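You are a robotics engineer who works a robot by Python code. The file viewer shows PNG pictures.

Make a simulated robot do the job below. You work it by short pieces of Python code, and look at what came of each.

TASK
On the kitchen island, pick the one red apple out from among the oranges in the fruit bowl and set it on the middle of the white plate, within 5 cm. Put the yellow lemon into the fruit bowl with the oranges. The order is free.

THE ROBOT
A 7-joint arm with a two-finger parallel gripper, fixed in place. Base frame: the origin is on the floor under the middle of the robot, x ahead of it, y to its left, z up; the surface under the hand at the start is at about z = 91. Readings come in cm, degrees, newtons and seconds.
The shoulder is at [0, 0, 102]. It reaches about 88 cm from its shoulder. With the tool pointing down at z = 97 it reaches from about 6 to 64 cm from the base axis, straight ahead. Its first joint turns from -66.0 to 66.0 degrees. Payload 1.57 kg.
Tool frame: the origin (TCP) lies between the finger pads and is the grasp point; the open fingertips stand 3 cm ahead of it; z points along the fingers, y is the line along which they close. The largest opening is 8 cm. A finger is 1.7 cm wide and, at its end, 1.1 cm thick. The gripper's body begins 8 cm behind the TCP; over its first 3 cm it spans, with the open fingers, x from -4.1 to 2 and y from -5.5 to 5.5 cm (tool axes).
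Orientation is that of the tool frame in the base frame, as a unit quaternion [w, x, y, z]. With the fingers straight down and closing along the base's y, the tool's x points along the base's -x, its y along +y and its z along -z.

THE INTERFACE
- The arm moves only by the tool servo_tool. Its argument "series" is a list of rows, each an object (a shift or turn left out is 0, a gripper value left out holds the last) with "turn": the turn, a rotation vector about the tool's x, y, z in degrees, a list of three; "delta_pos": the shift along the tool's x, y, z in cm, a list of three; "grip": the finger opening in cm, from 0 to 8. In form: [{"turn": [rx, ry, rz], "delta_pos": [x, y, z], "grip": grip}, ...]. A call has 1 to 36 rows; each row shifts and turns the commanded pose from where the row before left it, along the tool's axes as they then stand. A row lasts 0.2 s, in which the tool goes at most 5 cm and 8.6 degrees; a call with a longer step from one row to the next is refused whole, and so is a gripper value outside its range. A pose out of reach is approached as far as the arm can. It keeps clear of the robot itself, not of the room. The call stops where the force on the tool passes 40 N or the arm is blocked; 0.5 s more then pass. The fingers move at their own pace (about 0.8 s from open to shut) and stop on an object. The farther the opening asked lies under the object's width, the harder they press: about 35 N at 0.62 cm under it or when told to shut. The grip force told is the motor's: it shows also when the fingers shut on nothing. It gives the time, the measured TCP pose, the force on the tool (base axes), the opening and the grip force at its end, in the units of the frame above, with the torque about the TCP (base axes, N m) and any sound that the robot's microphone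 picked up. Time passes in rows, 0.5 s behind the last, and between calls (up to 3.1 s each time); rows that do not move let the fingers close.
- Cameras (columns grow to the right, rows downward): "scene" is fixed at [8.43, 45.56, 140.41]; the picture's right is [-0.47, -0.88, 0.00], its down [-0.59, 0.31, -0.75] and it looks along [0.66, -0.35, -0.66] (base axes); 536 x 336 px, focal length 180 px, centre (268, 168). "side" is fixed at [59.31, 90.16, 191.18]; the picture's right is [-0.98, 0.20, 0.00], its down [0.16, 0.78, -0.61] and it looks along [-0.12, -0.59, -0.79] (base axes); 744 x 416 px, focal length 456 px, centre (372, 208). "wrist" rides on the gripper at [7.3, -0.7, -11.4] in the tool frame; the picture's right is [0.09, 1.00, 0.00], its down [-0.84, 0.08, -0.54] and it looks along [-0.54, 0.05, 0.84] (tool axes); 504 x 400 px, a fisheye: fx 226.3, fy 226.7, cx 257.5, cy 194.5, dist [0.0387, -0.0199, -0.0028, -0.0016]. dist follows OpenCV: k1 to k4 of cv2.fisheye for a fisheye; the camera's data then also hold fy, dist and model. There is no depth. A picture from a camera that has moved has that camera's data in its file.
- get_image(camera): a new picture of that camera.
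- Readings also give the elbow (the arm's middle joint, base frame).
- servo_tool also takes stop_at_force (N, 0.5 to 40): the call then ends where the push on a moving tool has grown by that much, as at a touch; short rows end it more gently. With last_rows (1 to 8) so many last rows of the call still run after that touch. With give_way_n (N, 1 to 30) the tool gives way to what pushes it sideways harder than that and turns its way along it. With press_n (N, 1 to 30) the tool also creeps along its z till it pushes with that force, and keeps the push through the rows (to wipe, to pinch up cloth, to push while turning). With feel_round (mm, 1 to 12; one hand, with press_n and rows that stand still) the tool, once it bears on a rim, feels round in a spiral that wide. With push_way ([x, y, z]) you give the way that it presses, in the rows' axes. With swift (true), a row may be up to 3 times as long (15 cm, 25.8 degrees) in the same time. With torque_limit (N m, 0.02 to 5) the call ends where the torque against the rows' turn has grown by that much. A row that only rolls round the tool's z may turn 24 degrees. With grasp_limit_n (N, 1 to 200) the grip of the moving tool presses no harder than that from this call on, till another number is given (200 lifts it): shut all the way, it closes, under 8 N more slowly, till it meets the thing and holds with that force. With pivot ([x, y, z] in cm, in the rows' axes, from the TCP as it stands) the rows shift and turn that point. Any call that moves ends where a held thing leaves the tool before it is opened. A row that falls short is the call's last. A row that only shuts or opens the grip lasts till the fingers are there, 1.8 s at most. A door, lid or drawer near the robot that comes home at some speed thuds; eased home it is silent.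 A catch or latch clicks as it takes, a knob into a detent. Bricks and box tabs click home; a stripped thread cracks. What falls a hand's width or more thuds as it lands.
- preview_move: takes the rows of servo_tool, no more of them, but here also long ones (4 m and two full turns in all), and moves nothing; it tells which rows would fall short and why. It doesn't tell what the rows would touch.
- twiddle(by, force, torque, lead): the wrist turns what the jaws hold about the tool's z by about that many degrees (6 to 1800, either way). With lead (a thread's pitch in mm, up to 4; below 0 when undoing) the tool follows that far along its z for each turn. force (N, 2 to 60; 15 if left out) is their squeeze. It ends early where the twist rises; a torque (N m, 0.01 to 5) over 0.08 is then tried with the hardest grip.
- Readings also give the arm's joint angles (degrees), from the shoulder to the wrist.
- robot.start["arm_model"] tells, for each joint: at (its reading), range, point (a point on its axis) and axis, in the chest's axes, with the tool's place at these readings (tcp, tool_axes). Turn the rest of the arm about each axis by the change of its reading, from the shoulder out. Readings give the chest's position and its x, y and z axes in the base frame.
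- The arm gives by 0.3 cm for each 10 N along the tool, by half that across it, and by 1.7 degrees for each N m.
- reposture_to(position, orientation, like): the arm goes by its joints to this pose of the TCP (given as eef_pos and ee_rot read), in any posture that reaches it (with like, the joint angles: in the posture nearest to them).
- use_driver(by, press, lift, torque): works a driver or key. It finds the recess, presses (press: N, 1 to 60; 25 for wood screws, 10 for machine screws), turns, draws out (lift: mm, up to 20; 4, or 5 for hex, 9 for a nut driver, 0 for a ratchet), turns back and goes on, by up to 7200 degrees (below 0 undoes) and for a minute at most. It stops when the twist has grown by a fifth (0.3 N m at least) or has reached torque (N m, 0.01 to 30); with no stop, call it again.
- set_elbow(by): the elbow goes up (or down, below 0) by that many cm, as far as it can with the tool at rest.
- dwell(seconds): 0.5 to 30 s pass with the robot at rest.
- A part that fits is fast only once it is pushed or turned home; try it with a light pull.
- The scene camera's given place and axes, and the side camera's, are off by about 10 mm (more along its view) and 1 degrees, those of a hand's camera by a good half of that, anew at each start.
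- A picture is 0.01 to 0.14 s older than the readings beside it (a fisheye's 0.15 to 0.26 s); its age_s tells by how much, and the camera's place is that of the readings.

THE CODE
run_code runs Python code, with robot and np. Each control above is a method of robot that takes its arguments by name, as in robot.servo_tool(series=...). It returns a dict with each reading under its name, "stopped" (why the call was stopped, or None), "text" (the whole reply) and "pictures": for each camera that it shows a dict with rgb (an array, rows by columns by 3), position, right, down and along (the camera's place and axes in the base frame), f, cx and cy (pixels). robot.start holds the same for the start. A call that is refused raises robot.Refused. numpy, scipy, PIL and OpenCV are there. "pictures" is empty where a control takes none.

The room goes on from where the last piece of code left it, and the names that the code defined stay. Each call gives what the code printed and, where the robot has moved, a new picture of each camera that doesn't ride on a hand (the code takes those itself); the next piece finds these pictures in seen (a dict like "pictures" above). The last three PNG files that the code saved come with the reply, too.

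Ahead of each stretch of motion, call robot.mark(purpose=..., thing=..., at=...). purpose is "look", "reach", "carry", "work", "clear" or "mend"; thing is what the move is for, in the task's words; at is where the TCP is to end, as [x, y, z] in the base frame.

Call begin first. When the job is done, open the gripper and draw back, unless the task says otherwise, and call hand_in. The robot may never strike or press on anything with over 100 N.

Request:
begin()

```text
The code runs in /workdir/runs/start0.
time: 0.0
eef_pos: [22.93, 22.05, 129.95]
ee_rot: [-0.001, 0.0, 1.0, 0.0]
contact_force: [0.2, -0.3, -0.6]
ft_torque: [0.01, -0.02, 0.0]
width: 8.0
grip_force: 0.1
joint angles: [-43.6, 9.3, -9.6, 68.8, 0.0, 111.4, 43.5]
elbow: [4.17, 3.89, 138.79]
chest position: [0.04, 0.03, 101.97]
chest axes: [[1.0, 0.0, 0.0], [0.0, 1.0, 0.0], [0.0, 0.0, 1.0]]
at 0 s; pictures: scene, side
```

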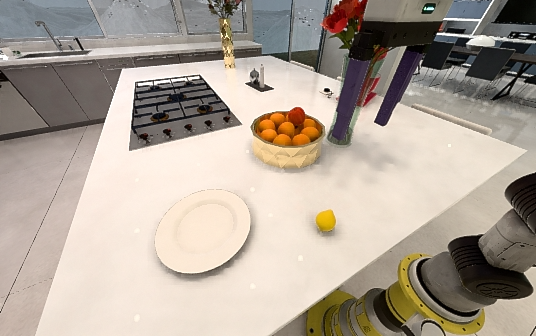

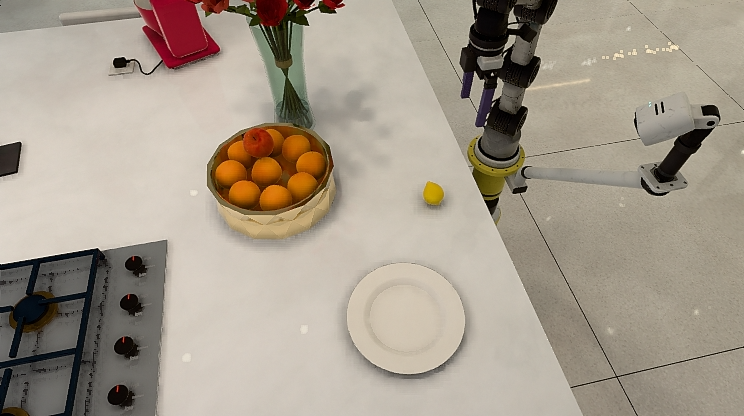

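```python
from PIL import Image
import cv2
print({k:(v if k not in('pictures',) else None) for k,v in robot.start.items()})
P=robot.start['pictures']
for k,v in P.items(): print(k,{a:b for a,b in v.items() if a!='rgb'})
w=robot.get_image(camera='wrist')
print(w.keys())
W0=w['pictures']['wrist']
print({a:b for a,b in W0.items() if a!='rgb'})
def crop(p,box,s,name):
    im=Image.fromarray(p['rgb']).crop(box)
    im=im.resize((im.width*s,im.height*s),Image.BICUBIC); im.save(name)
crop(W0,(0,0,504,400),2,'w.png')
crop(P['scene'],(230,80,370,190),7,'a.png')
crop(P['side'],(190,100,360,250),6,'b.png')
```

```text
{'stopped': None, 'text': 'time: 0.0\neef_pos: [22.93, 22.05, 129.95]\nee_rot: [-0.001, 0.0, 1.0, 0.0]\ncontact_force: [0.2, -0.3, -0.6]\nft_torque: [0.01, -0.02, 0.0]\nwidth: 8.0\ngrip_force: 0.1\njoint angles: [-43.6, 9.3, -9.6, 68.8, 0.0, 111.4, 43.5]\nelbow: [4.17, 3.89, 138.79]\nchest position: [0.04, 0.03, 101.97]\nchest axes: [[1.0, 0.0, 0.0], [0.0, 1.0, 0.0], [0.0, 0.0, 1.0]]', 'time': 0.0, 'eef_pos': [22.93, 22.05, 129.95], 'ee_rot': [-0.001, 0.0, 1.0, 0.0], 'contact_force': [0.2, -0.3, -0.6], 'ft_torque': [0.01, -0.02, 0.0], 'width': 8.0, 'grip_force': 0.1, 'joint angles': [-43.6, 9.3, -9.6, 68.8, 0.0, 111.4, 43.5], 'elbow': [4.17, 3.89, 138.79], 'chest position': [0.04, 0.03, 101.97], 'chest axes': [[1.0, 0.0, 0.0], [0.0, 1.0, 0.0], [0.0, 0.0, 1.0]], 'pictures': None, 'arm_model': {'at': [-43.57, 9.28, -9.56, 68.81, -0.02, 111.43, 43.53], 'range': [[-64.0, 64.0], [-84.0, 118.0], [-26.0, 95.0], [2.0, 147.0], [-164.0, 164.0], [-115.0, 115.0], [-172.0, 172.0]], 'point': [[0.0, 0.0, -11.8], [0.0, 0.0, 0.0], [2.16, 2.05, 18.24], [4.17, 3.97, 36.73], [9.68, 9.21, 42.8], [22.99, 21.87, 50.02], [23.0, 21.87, 43.42]], 'axis': [[0.0, 0.0, -1.0], [-0.6892, 0.7245, 0.0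], [-0.6892, 0.7245, 0.0], [-0.6892, 0.7245, 0.0], [0.6743, 0.6414, 0.3659], [-0.6891, 0.7246, -0.0003], [0.0007, 0.0002, -1.0]], 'slides': [False, False, False, False, False, False, False], 'tcp': [23.01, 21.88, 27.92], 'tool_axes': [[-1.0, -0.0005, -0.0007], [-0.0005, 1.0, 0.0002], [0.0007, 0.0002, -1.0]]}}
scene {'position': array([  8.43,  45.56, 140.41]), 'right': array([-0.4665, -0.8845,  0.    ]), 'down': array([-0.5857,  0.3089, -0.7494]), 'along': array([ 0.6628, -0.3496, -0.6622]), 'f': 179.6, 'cx': 268.0, 'cy': 168.0, 'age_s': 0.027}
wrist {'position': array([ 15.7 ,  21.27, 141.58]), 'right': array([-9.170e-02,  9.958e-01,  8.000e-04]), 'down': array([0.8371, 0.0766, 0.5417]), 'along': array([ 0.5393,  0.0504, -0.8406]), 'f': 226.3, 'cx': 257.5, 'cy': 194.5, 'fy': 226.7, 'dist': array([ 0.0387, -0.0199, -0.0028, -0.0016]), 'model': 'fisheye', 'age_s': 0.193}
side {'position': array([ 59.31,  90.16, 191.18]), 'right': array([-0.9799,  0.1997,  0.    ]), 'down': array([ 0.1587,  0.7787, -0.607 ]), 'along': array([-0.1212, -0.5948, -0.7947]), 'f': 455.6, 'cx': 372.0, 'cy': 208.0, 'age_s': 0.073}
dict_keys(['stopped', 'text', 'taken', 'pictures'])
{'position': array([ 15.7 ,  21.27, 141.58]), 'right': array([-9.170e-02,  9.958e-01,  8.000e-04]), 'down': array([0.8371, 0.0766, 0.5417]), 'along': array([ 0.5393,  0.0504, -0.8406]), 'f': 226.3, 'cx': 257.5, 'cy': 194.5, 'fy': 226.7, 'dist': array([ 0.0387, -0.0199, -0.0028, -0.0016]), 'model': 'fisheye', 'age_s': 0.193}
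at 0 s; pictures: w.png, a.png, b.png
```

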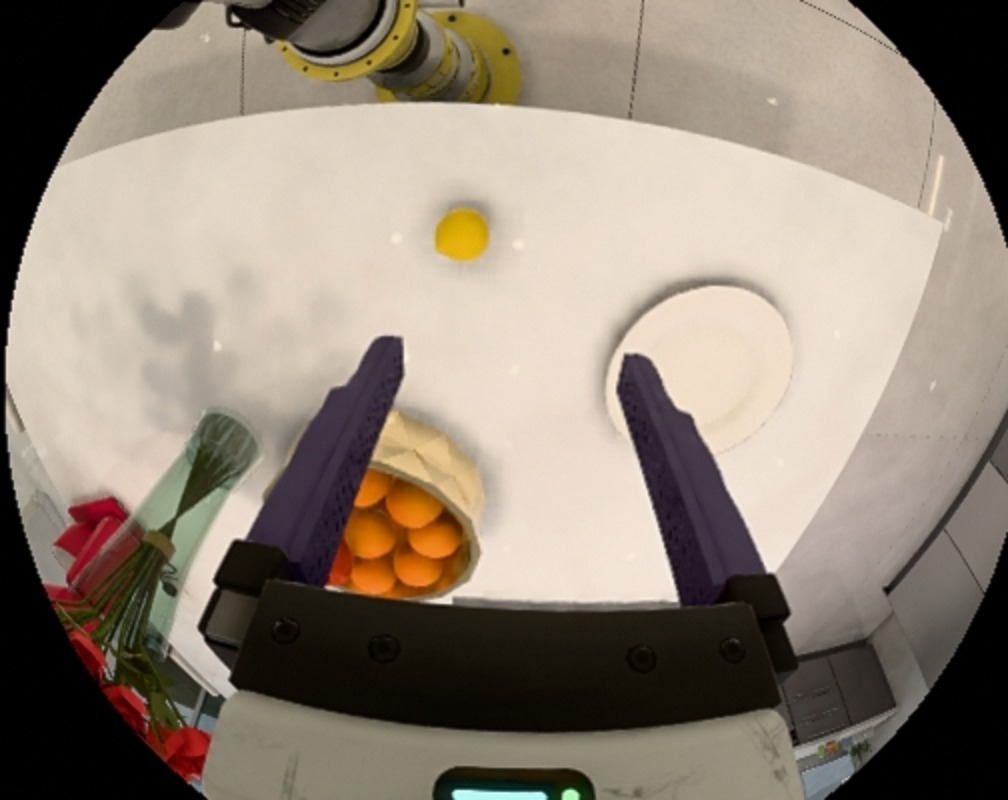

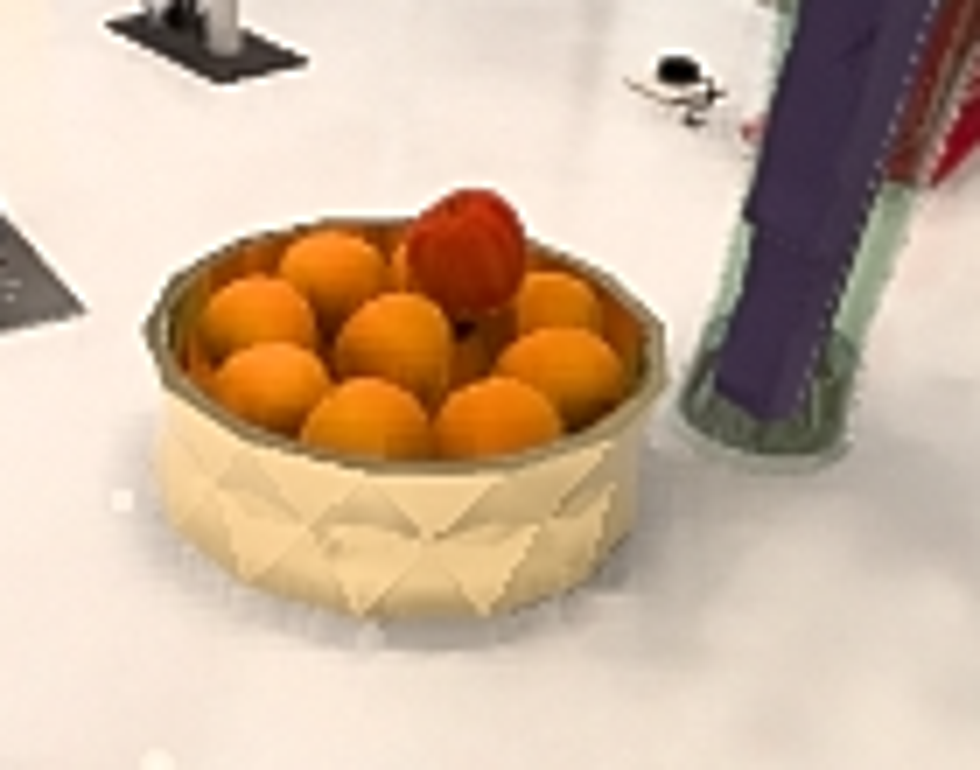

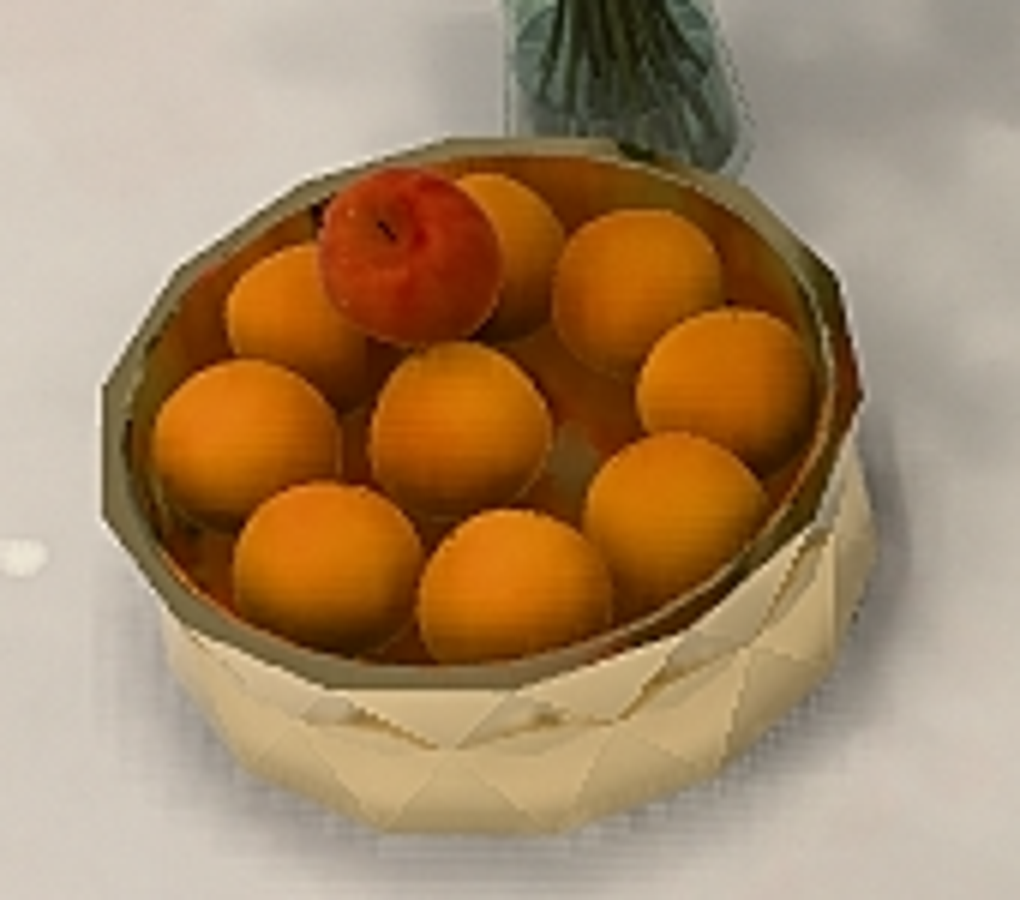

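```python
def ray(p,u,v):
    if p.get('model')=='fisheye':
        K=np.array([[p['f'],0,p['cx']],[0,p['fy'],p['cy']],[0,0,1.]])
        x,y=cv2.fisheye.undistortPoints(np.array([[[u,v]]],float),K,np.array(p['dist'],float))[0,0]
    else:
        x,y=(u-p['cx'])/p['f'],(v-p['cy'])/p['f']
    d=x*np.array(p['right'])+y*np.array(p['down'])+np.array(p['along'])
    return np.array(p['position'],float),d/np.linalg.norm(d)
def proj(p,X):
    d=np.array(X,float)-p['position']
    c=np.array([d@p['right'],d@p['down'],d@p['along']])
    if p.get('model')=='fisheye':
        r=np.hypot(c[0],c[1]); th=np.arctan2(r,c[2]); k=p['dist']
        td=th*(1+k[0]*th**2+k[1]*th**4+k[2]*th**6+k[3]*th**8)
        return np.array([p['cx']+p['f']*td*c[0]/r,p['cy']+p['fy']*td*c[1]/r])
    return np.array([p['cx']+p['f']*c[0]/c[2],p['cy']+p['f']*c[1]/c[2]])
def tri(rs):
    A=np.zeros((3,3));b=np.zeros(3)
    for o,d in rs:
        M=np.eye(3)-np.outer(d,d);A+=M;b+=M@o
    X=np.linalg.solve(A,b)
    return X.round(2),[round(float(np.linalg.norm(np.cross(X-o,d))),2) for o,d in rs]
def onz(p,u,v,z):
    o,d=ray(p,u,v);return (o+d*(z-o[2])/d[2]).round(2)
S,D=P['scene'],P['side']
a=lambda x,y:(230+x/7-.5,80+y/7-.5)
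b=lambda x,y:(190+x/6-.5,100+y/6-.5)
print('apple',tri([ray(S,*a(466,252)),ray(D,*b(410,256))]))
print('lemon',tri([ray(S,325.5,220),ray(D,433,193),ray(W0,230.5,117)]))
print('plate',tri([ray(S,204,227),ray(D,405,316),ray(W0,353,184)]))
print('mid orange',tri([ray(S,*a(395,350)),ray(D,*b(460,430)),ray(W0,184,266)]))
print('vase',tri([ray(S,339,137),ray(D,294,117),ray(W0,113,222)]))
crop(S,(140,170,350,290),5,'a.png')
crop(D,(330,160,490,390),4,'b.png')
crop(D,(180,0,380,140),5,'w.png')
```

```text
apple (array([ 71.85,  -2.92, 103.75]), [0.4, 0.4])
lemon (array([27.02, 16.52, 94.23]), [0.6, 0.54, 0.3])
plate (array([42.39, 48.97, 92.11]), [0.18, 0.83, 0.66])
mid orange (array([70.74,  3.51, 98.84]), [0.47, 0.42, 0.41])
vase (array([ 61.3 , -22.24,  93.07]), [0.94, 1.24, 0.98])
at 0 s; pictures: a.png, b.png, w.png
```

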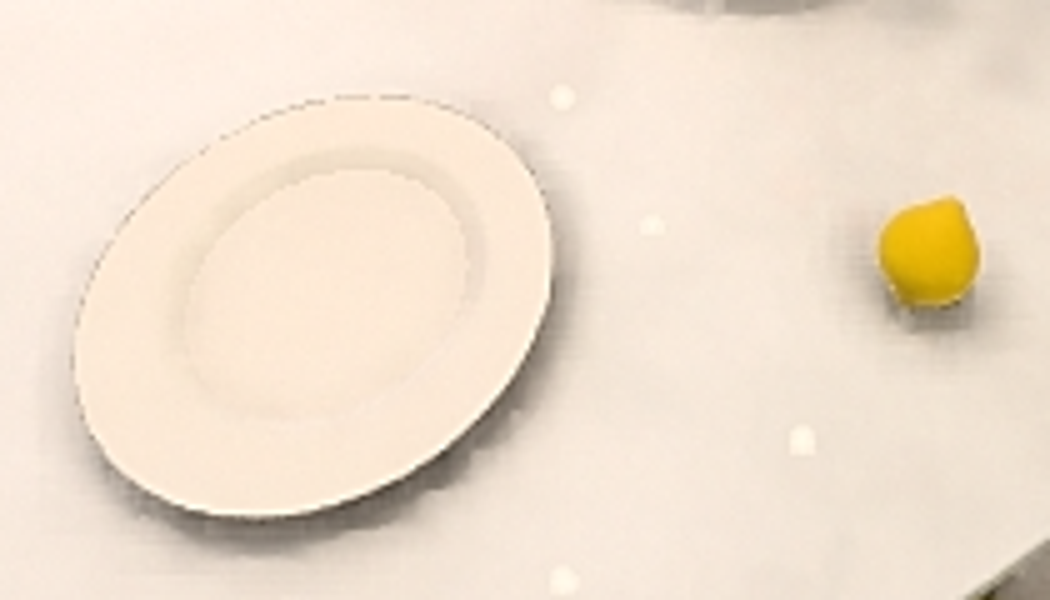

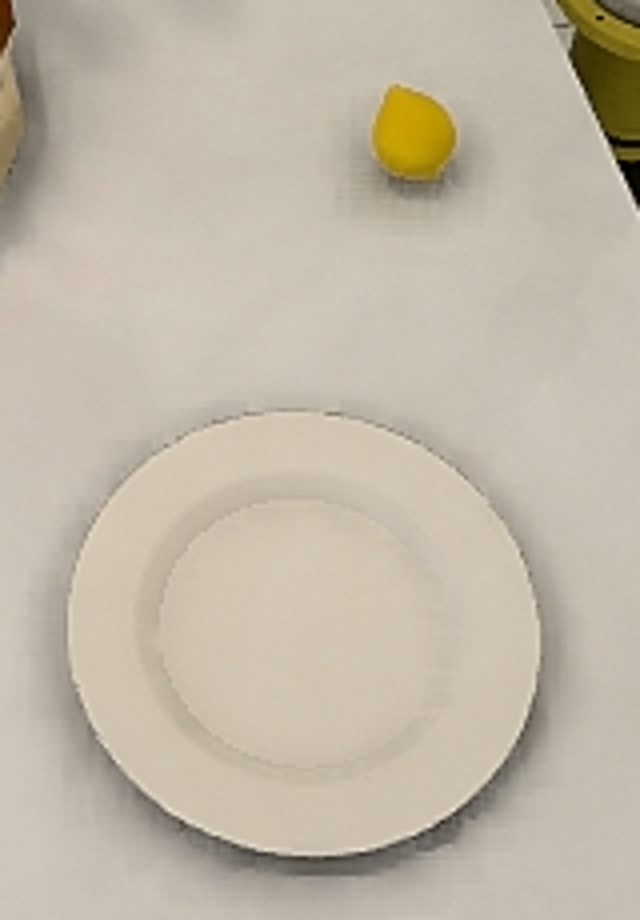

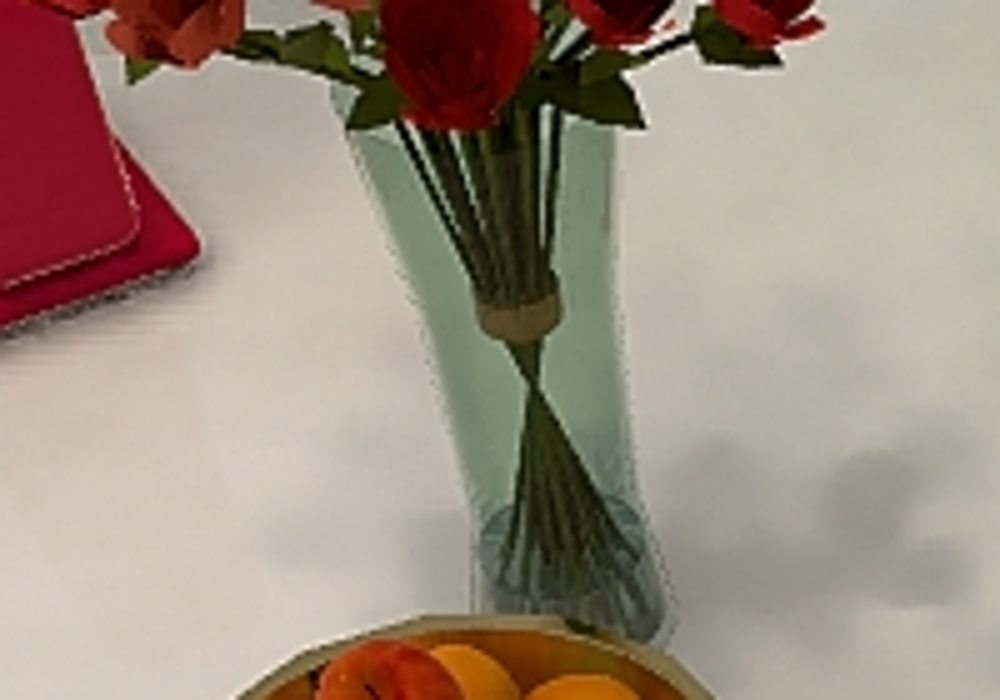

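```python
def avg(cam,n=6):
    ps=[robot.get_image(camera=cam)['pictures'][cam] for _ in range(n)]
    p=dict(ps[-1]); p['rgb']=np.mean([q['rgb'] for q in ps],0).round().astype(np.uint8); return p
S=avg('scene');D=avg('side');W0=avg('wrist')
crop(S,(280,100,315,135),24,'a.png')
crop(D,(235,120,285,170),18,'b.png')
crop(S,(300,0,460,160),6,'w.png')
```

```text
at 0 s; pictures: a.png, b.png, w.png
```

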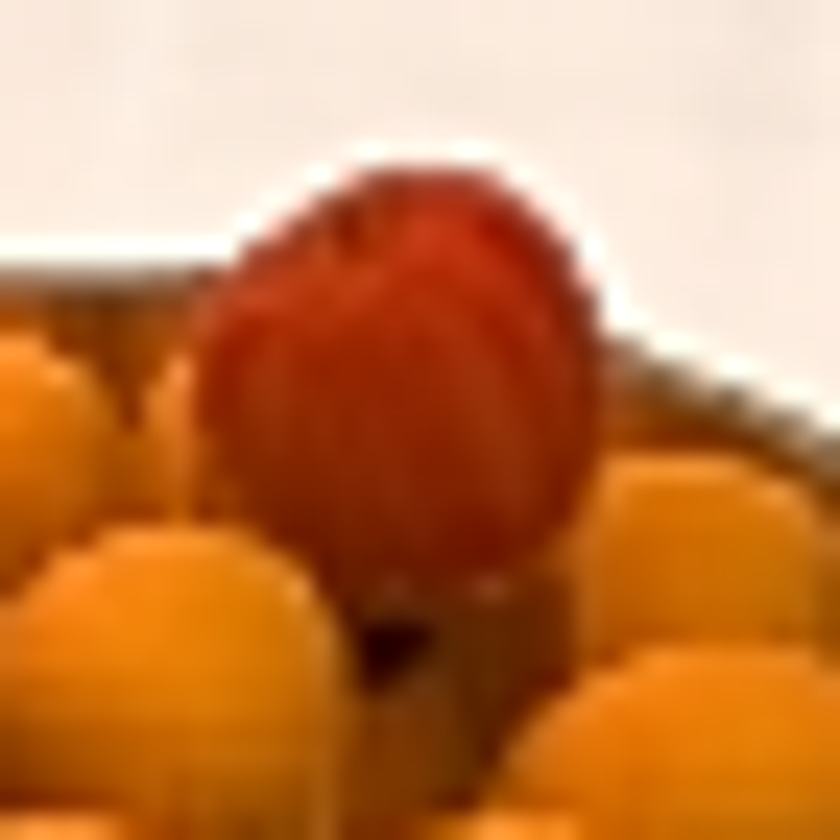

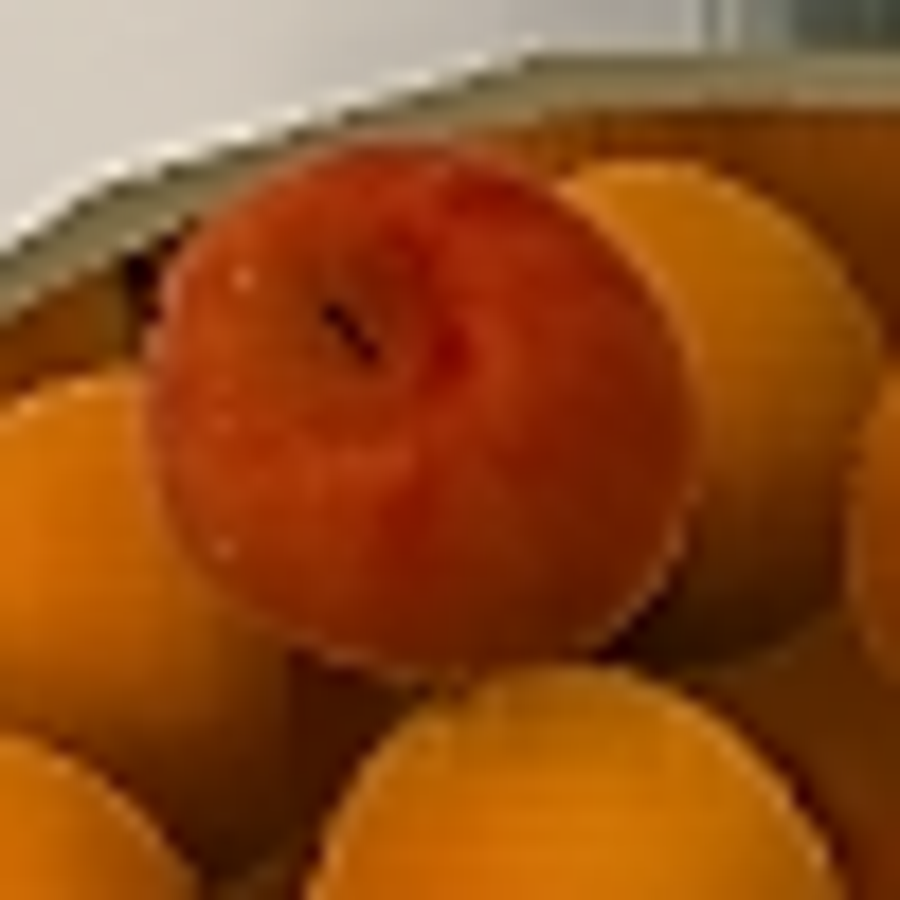

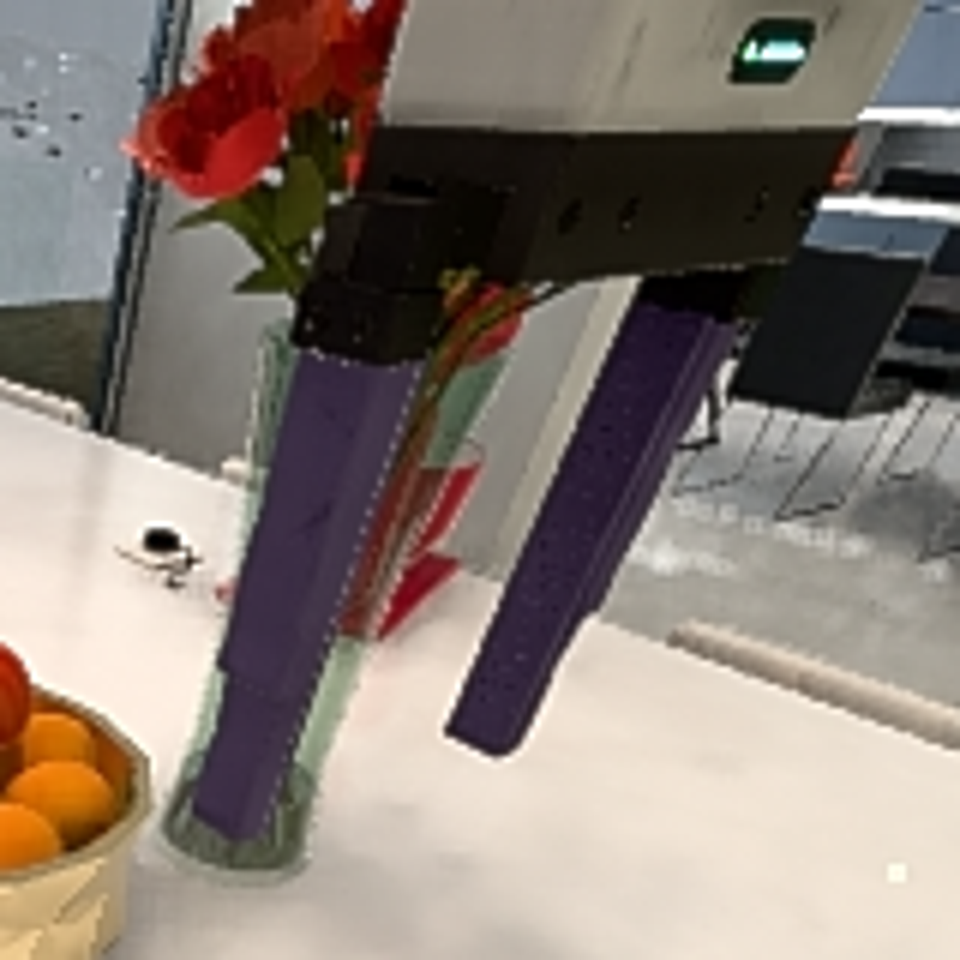

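```python
crop(W0,(0,190,160,400),5,'w.png')
crop(D,(170,0,370,60),6,'b.png')
crop(W0,(120,190,260,310),7,'a.png')
print(tri([ray(S,335,22),ray(D,215,2)]))
for z in (130,135,140,145,150):
    X=onz(D,271,8,z);print(X,proj(S,X).round(),proj(W0,X).round())
for z in (130,135,140,145,150):
    X=onz(D,333,2,z);print(X,proj(S,X).round(),proj(W0,X).round())
for z in (130,135,140,145,150):
    X=onz(D,304,-2,z);print(X,proj(S,X).round(),proj(W0,X).round())
```

```text
(array([ 74.46, -17.72, 136.42]), [0.48, 0.48])
[ 62.36 -23.45 130.  ] [365.  47.] [ 51. 319.]
[ 62.11 -14.16 135.  ] [351.  31.] [ 70. 349.]
[ 61.86  -4.88 140.  ] [334.  11.] [ 98. 384.]
[ 61.61   4.41 145.  ] [313. -14.] [136. 421.]
[ 61.37  13.69 150.  ] [284. -48.] [185. 456.]
[ 46.48 -23.2  130.  ] [406.  54.] [ 16. 277.]
[ 47.53 -13.94 135.  ] [391.  35.] [ 33. 315.]
[ 48.58  -4.67 140.  ] [372.  12.] [ 61. 363.]
[ 49.63   4.59 145.  ] [347. -19.] [107. 415.]
[ 50.68  13.86 150.  ] [314. -61.] [172. 463.]
[ 53.6 -26.7 130. ] [392.  49.] [ 25. 294.]
[ 54.06 -17.15 135.  ] [378.  33.] [ 41. 327.]
[ 54.53  -7.6  140.  ] [361.  11.] [ 68. 368.]
[ 55.     1.95 145.  ] [338. -16.] [108. 413.]
[ 55.46  11.5  150.  ] [308. -53.] [163. 456.]
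at 0 s; pictures: w.png, b.png, a.png
```

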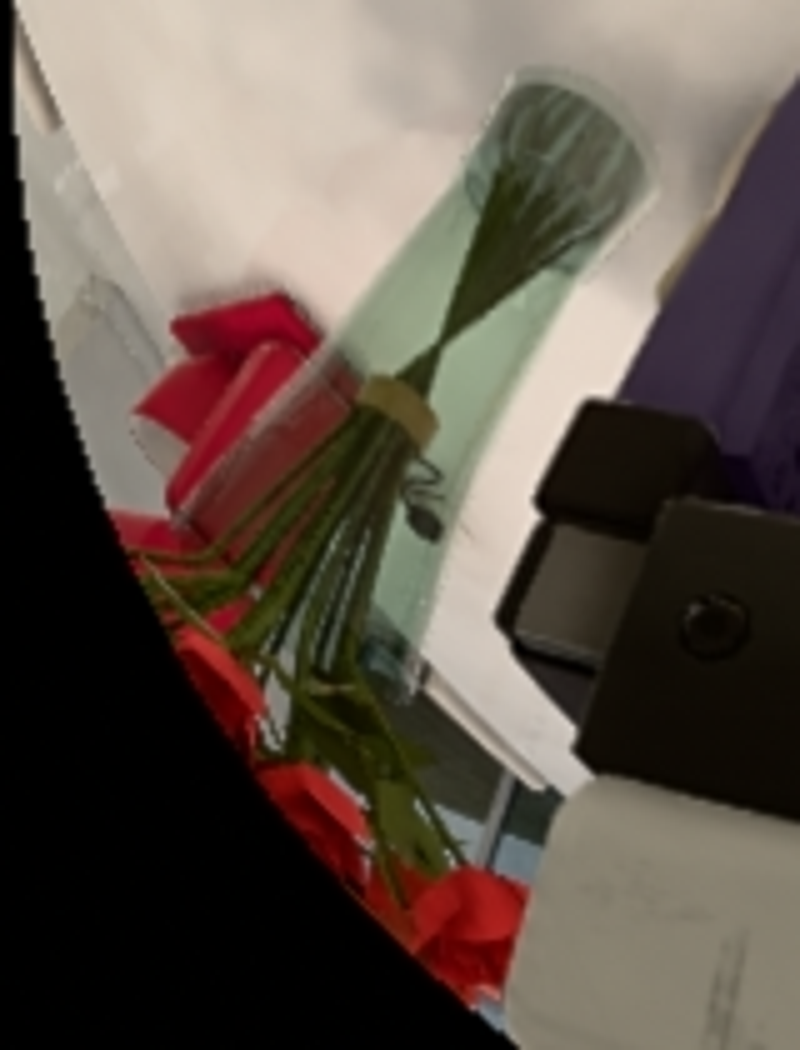

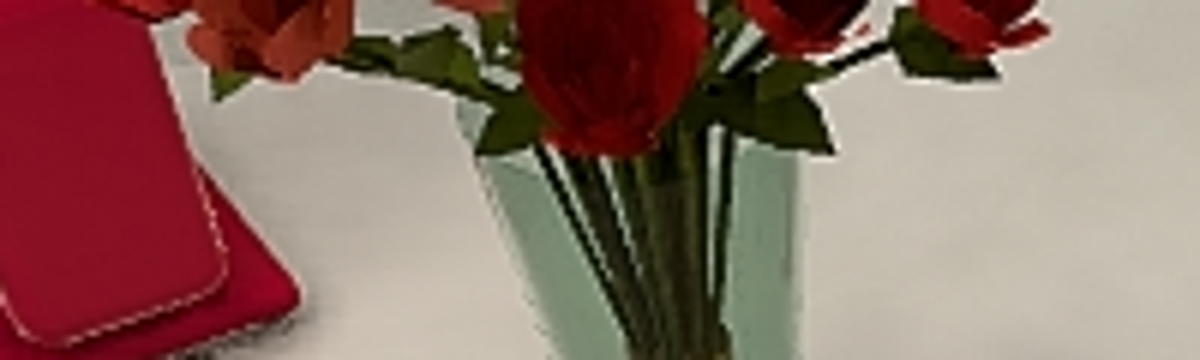

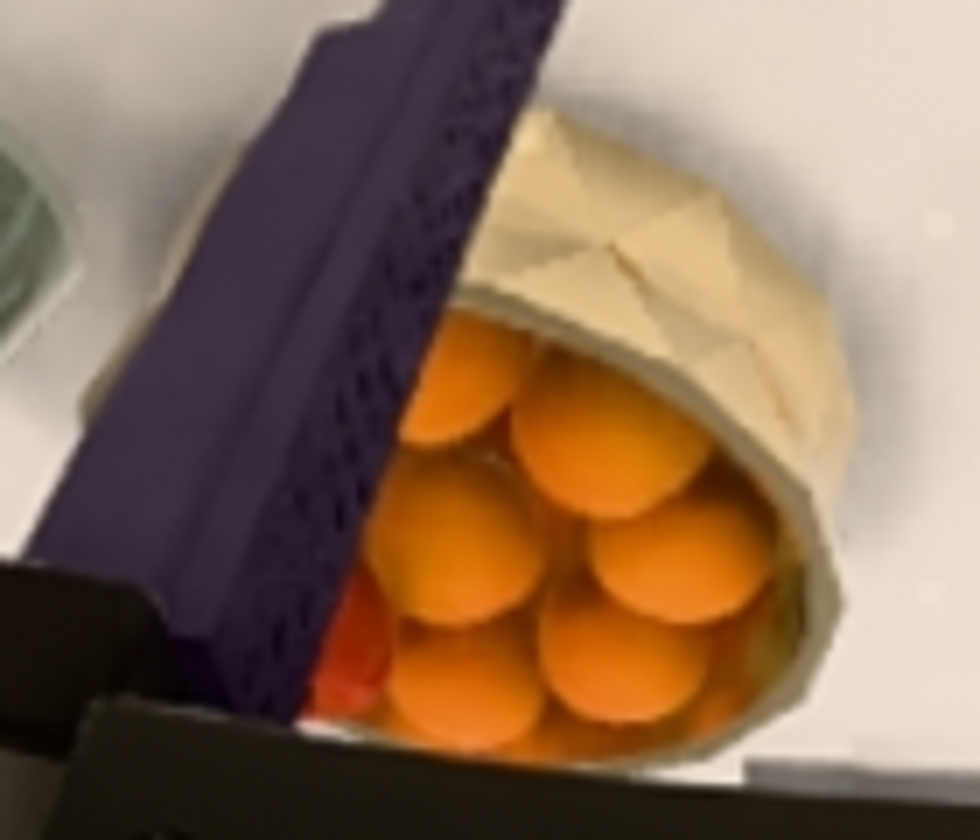

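```python
c=lambda x,y:(120+x/7-.5,190+y/7-.5)
OD=[(460,432),(315,328),(482,257),(637,292),(726,393),(676,522),(515,601),(328,572),(245,447)]
for i,q in enumerate(OD):
    X=onz(D,*b(*q),98.5); print(i+1,X,((proj(S,X)+.5-[230,80])*7).round(),((proj(W0,X)+.5-[120,190])*7).round())
rimD=[(103,385),(103,515),(175,620),(330,688),(515,688),(690,625),(810,520),(862,400),(835,270),(740,185),(610,140),(450,138),(300,182),(175,270)]
for z in (100,102,104):
    R=np.array([onz(D,*b(*q),z) for q in rimD]); print(z,R.mean(0),np.linalg.norm(R-R.mean(0),axis=1).mean())
    pp=np.array([(proj(S,X)+.5-[230,80])*7 for X in R]); print(pp.min(0),pp.max(0))
crop(W0,(205,95,255,145),16,'w.png')
crop(D,(440,0,560,140),7,'b.png')
```

```text
1 [70.95  2.76 98.5 ] [399. 344.] [430. 526.]
2 [77.21 -5.19 98.5 ] [446. 281.] [290. 588.]
3 [69.23 -8.37 98.5 ] [549. 318.] [190. 468.]
4 [62.18 -4.53 98.5 ] [568. 378.] [236. 367.]
5 [58.82  2.78 98.5 ] [506. 432.] [390. 327.]
6 [61.91 10.05 98.5 ] [377. 439.] [576. 402.]
7 [69.22 13.11 98.5 ] [275. 394.] [659. 526.]
8 [77.1   9.86 98.5 ] [263. 329.] [596. 626.]
9 [80.54  1.73 98.5 ] [340. 282.] [437. 648.]
100 [ 69.69285714   1.78785714 100.        ] 17.220883435872064
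[160.61277662 219.65827678] [689.93440466 477.49915969]
102 [ 69.46571429   3.72571429 102.        ] 16.8424407891361
[138.20976655 202.1230754 ] [668.82934173 454.86383122]
104 [ 69.23785714   5.66357143 104.        ] 16.46391872451945
[114.78777936 183.69646921] [646.55216525 430.99738203]
at 0 s; pictures: w.png, b.png
```

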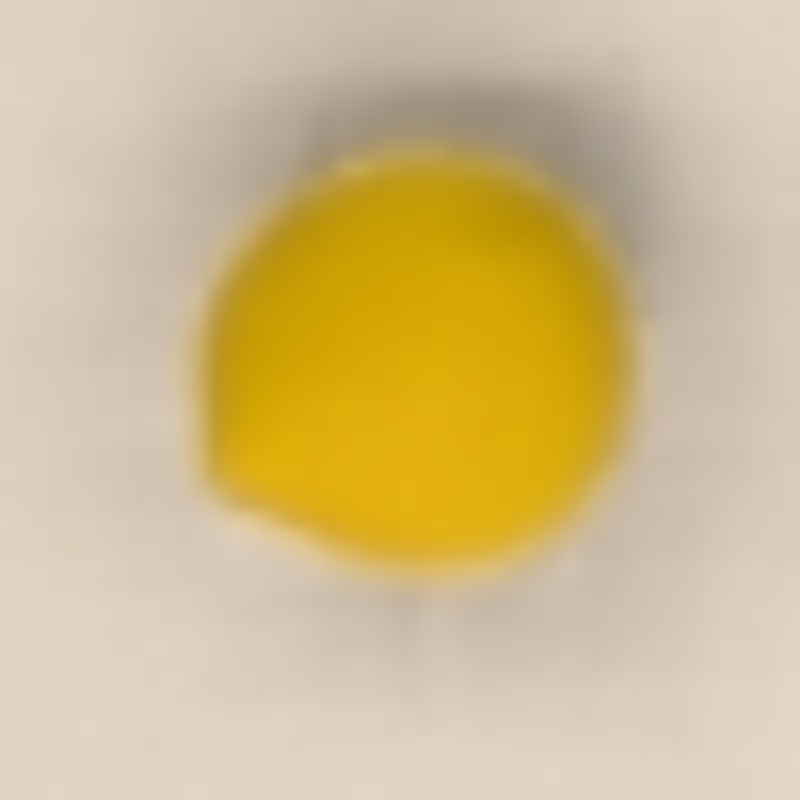

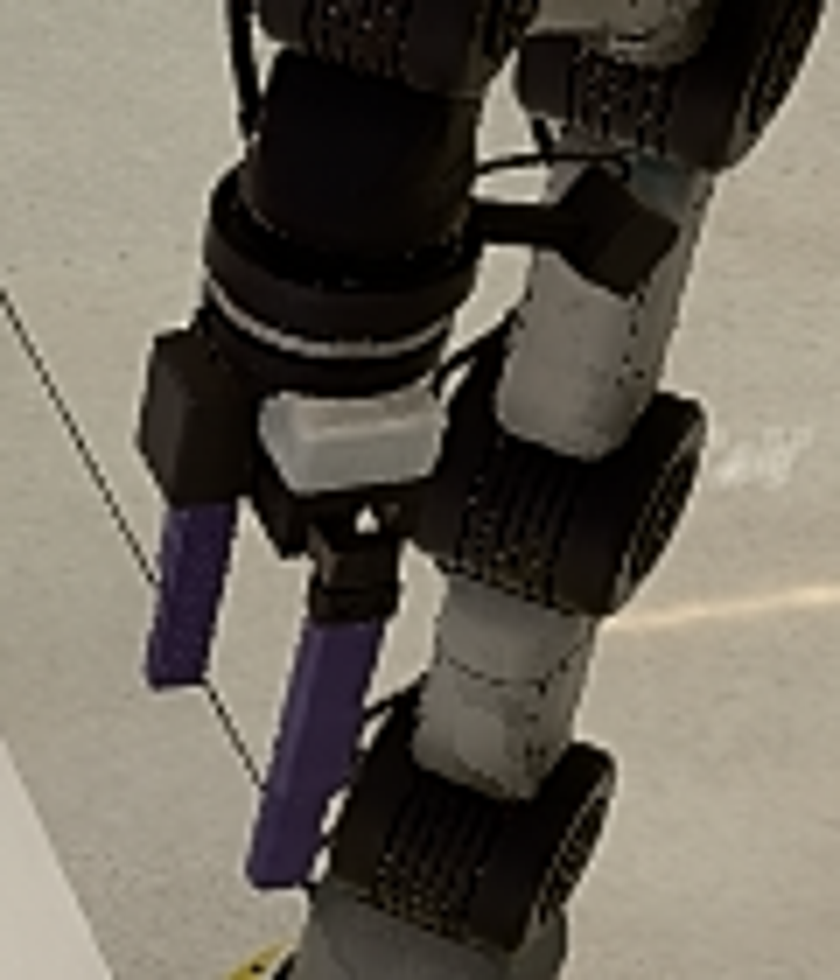

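```python
from scipy.spatial.transform import Rotation as Rot, Slerp
from PIL import ImageDraw
def Rq(q): return Rot.from_quat([q[1],q[2],q[3],q[0]]).as_matrix()
st=robot.start
p0=np.array(st['eef_pos']);R0=Rq(st['ee_rot'])
def over(p,box,s,name,pts):
    im=Image.fromarray(p['rgb']).crop(box); im=im.resize((im.width*s,im.height*s),Image.BICUBIC)
    d=ImageDraw.Draw(im)
    for X in pts:
        u=(proj(p,X)+.5-np.array(box[:2]))*s
        d.ellipse([u[0]-2,u[1]-2,u[0]+2,u[1]+2],fill=(0,255,0))
    im.save(name)
ft=[np.array([x,y,z]) for x in(-.85,.85) for y in(-5.1,-4,4,5.1) for z in(3,)]+[np.array([x,y,z]) for x in(-.85,.85) for y in(-4,4) for z in(2,1,0,-2,-4)]
pts=[p0+R0@f for f in ft]
over(W0,(160,150,360,260),6,'w.png',pts)
over(S,(320,80,410,150),10,'a.png',pts)
over(D,(450,60,510,135),12,'b.png',pts)
print(tri([ray(S,330,209),ray(D,428.5,181),ray(W0,218,125)]))
```

```text
(array([28.11, 14.44, 97.04]), [0.67, 0.57, 0.31])
at 0 s; pictures: w.png, a.png, b.png
```

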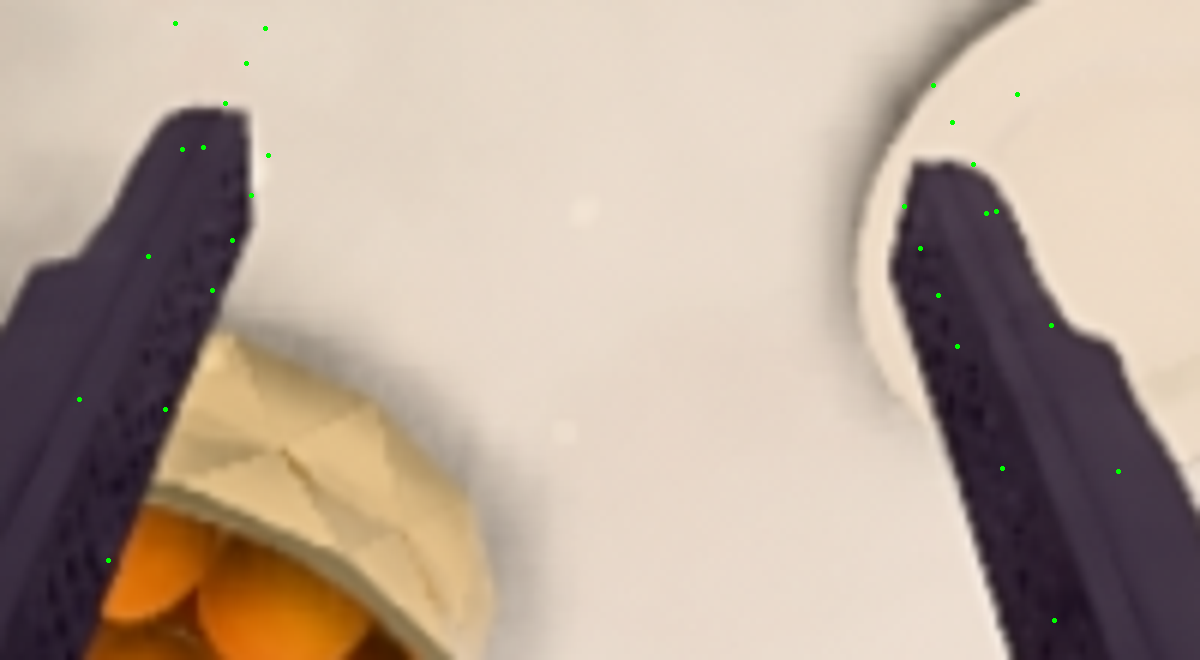

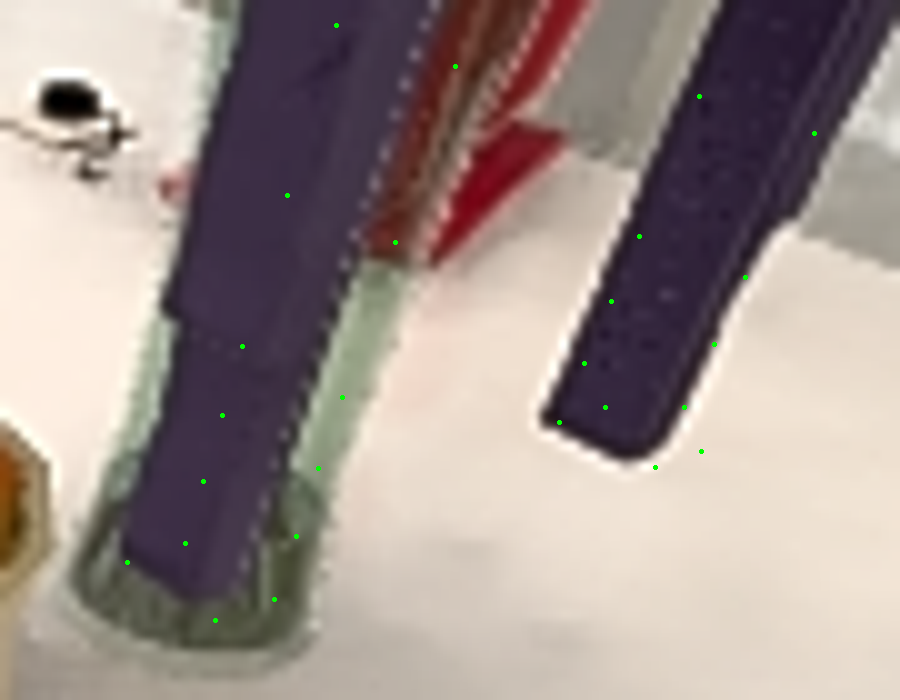

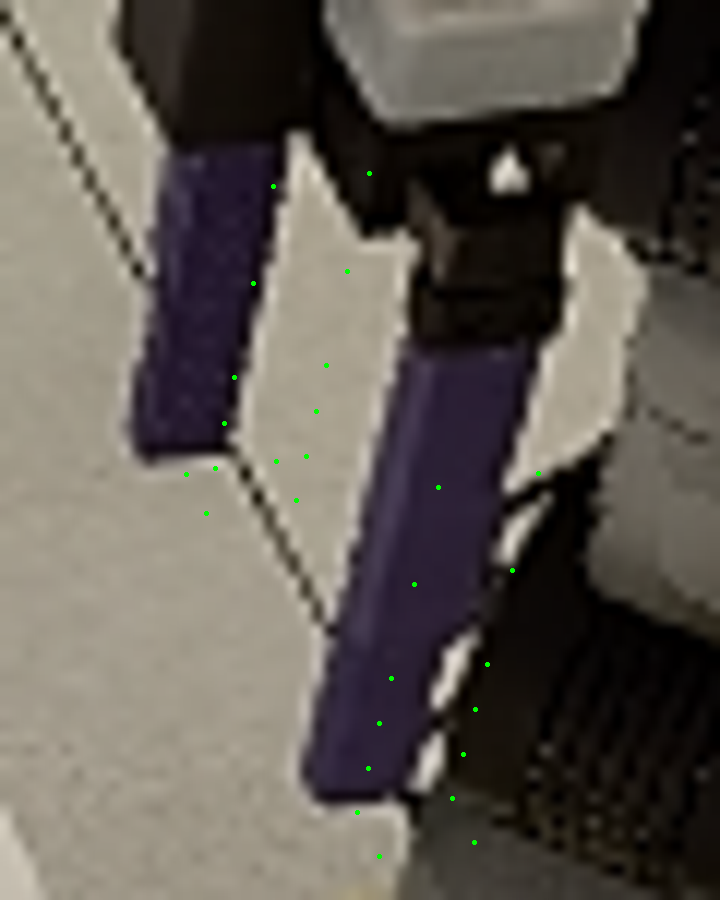

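```python
from scipy.optimize import least_squares
def cr(x0,y0,s): return lambda x,y:(x0+x/s-.5,y0+y/s-.5)
S['cam']='scene';D['cam']='side';W0['cam']='wrist'
obs=[];known={}
def ob(p,n,uv,s=.7): obs.append((p,n,np.array(uv,float),s))
known['fl']=p0+R0@[0,-4,3];known['fr']=p0+R0@[0,4,3];known['fro']=p0+R0@[0,4.9,2.9]
f=cr(160,150,6);ob(W0,'fl',f(250.5,166),1);ob(W0,'fr',f(902,216),1)
f=cr(320,80,10);ob(S,'fl',f(585,440),1);ob(S,'fro',f(158,578),1.5)
f=cr(450,60,12);ob(D,'fl',f(187,457),1);ob(D,'fro',f(355,800),1.5)
def blob(p,box,fn):
    im=p['rgb'][box[1]:box[3],box[0]:box[2]].astype(float); m=fn(im[...,0],im[...,1],im[...,2])
    ys,xs=np.nonzero(m); return (xs.mean()+box[0],ys.mean()+box[1])
yel=lambda r,g,b:(b<.45*r)&(r>90)
ob(S,'lemon',blob(S,(310,200,345,240),yel));ob(D,'lemon',blob(D,(415,175,450,212),yel));ob(W0,'lemon',blob(W0,(210,98,252,140),yel))
ob(S,'tip',(330,209),1);ob(D,'tip',(428.5,181),1);ob(W0,'tip',(218,125),1)
ob(S,'apple',cr(280,100,24)(402,385));ob(D,'apple',cr(235,120,18)(422,408))
OS={1:(394,351),4:(560,386),5:(498,440),6:(366,441),7:(272,401),8:(258,332),9:(333,283),3:(545,326)}
OW={1:(452,535),6:(612,425),7:(683,548),8:(624,648),9:(464,680)}
for i,q in OS.items(): ob(S,f'o{i}',a(*q));ob(D,f'o{i}',b(*OD[i-1]))
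for i,q in OW.items(): ob(W0,f'o{i}',c(*q),1)
crop(S,(120,100,260,160),8,'a.png');crop(D,(80,225,200,416),5,'b.png');crop(W0,(290,130,410,240),8,'w.png')
```

```text
at 0 s; pictures: a.png, b.png, w.png
```

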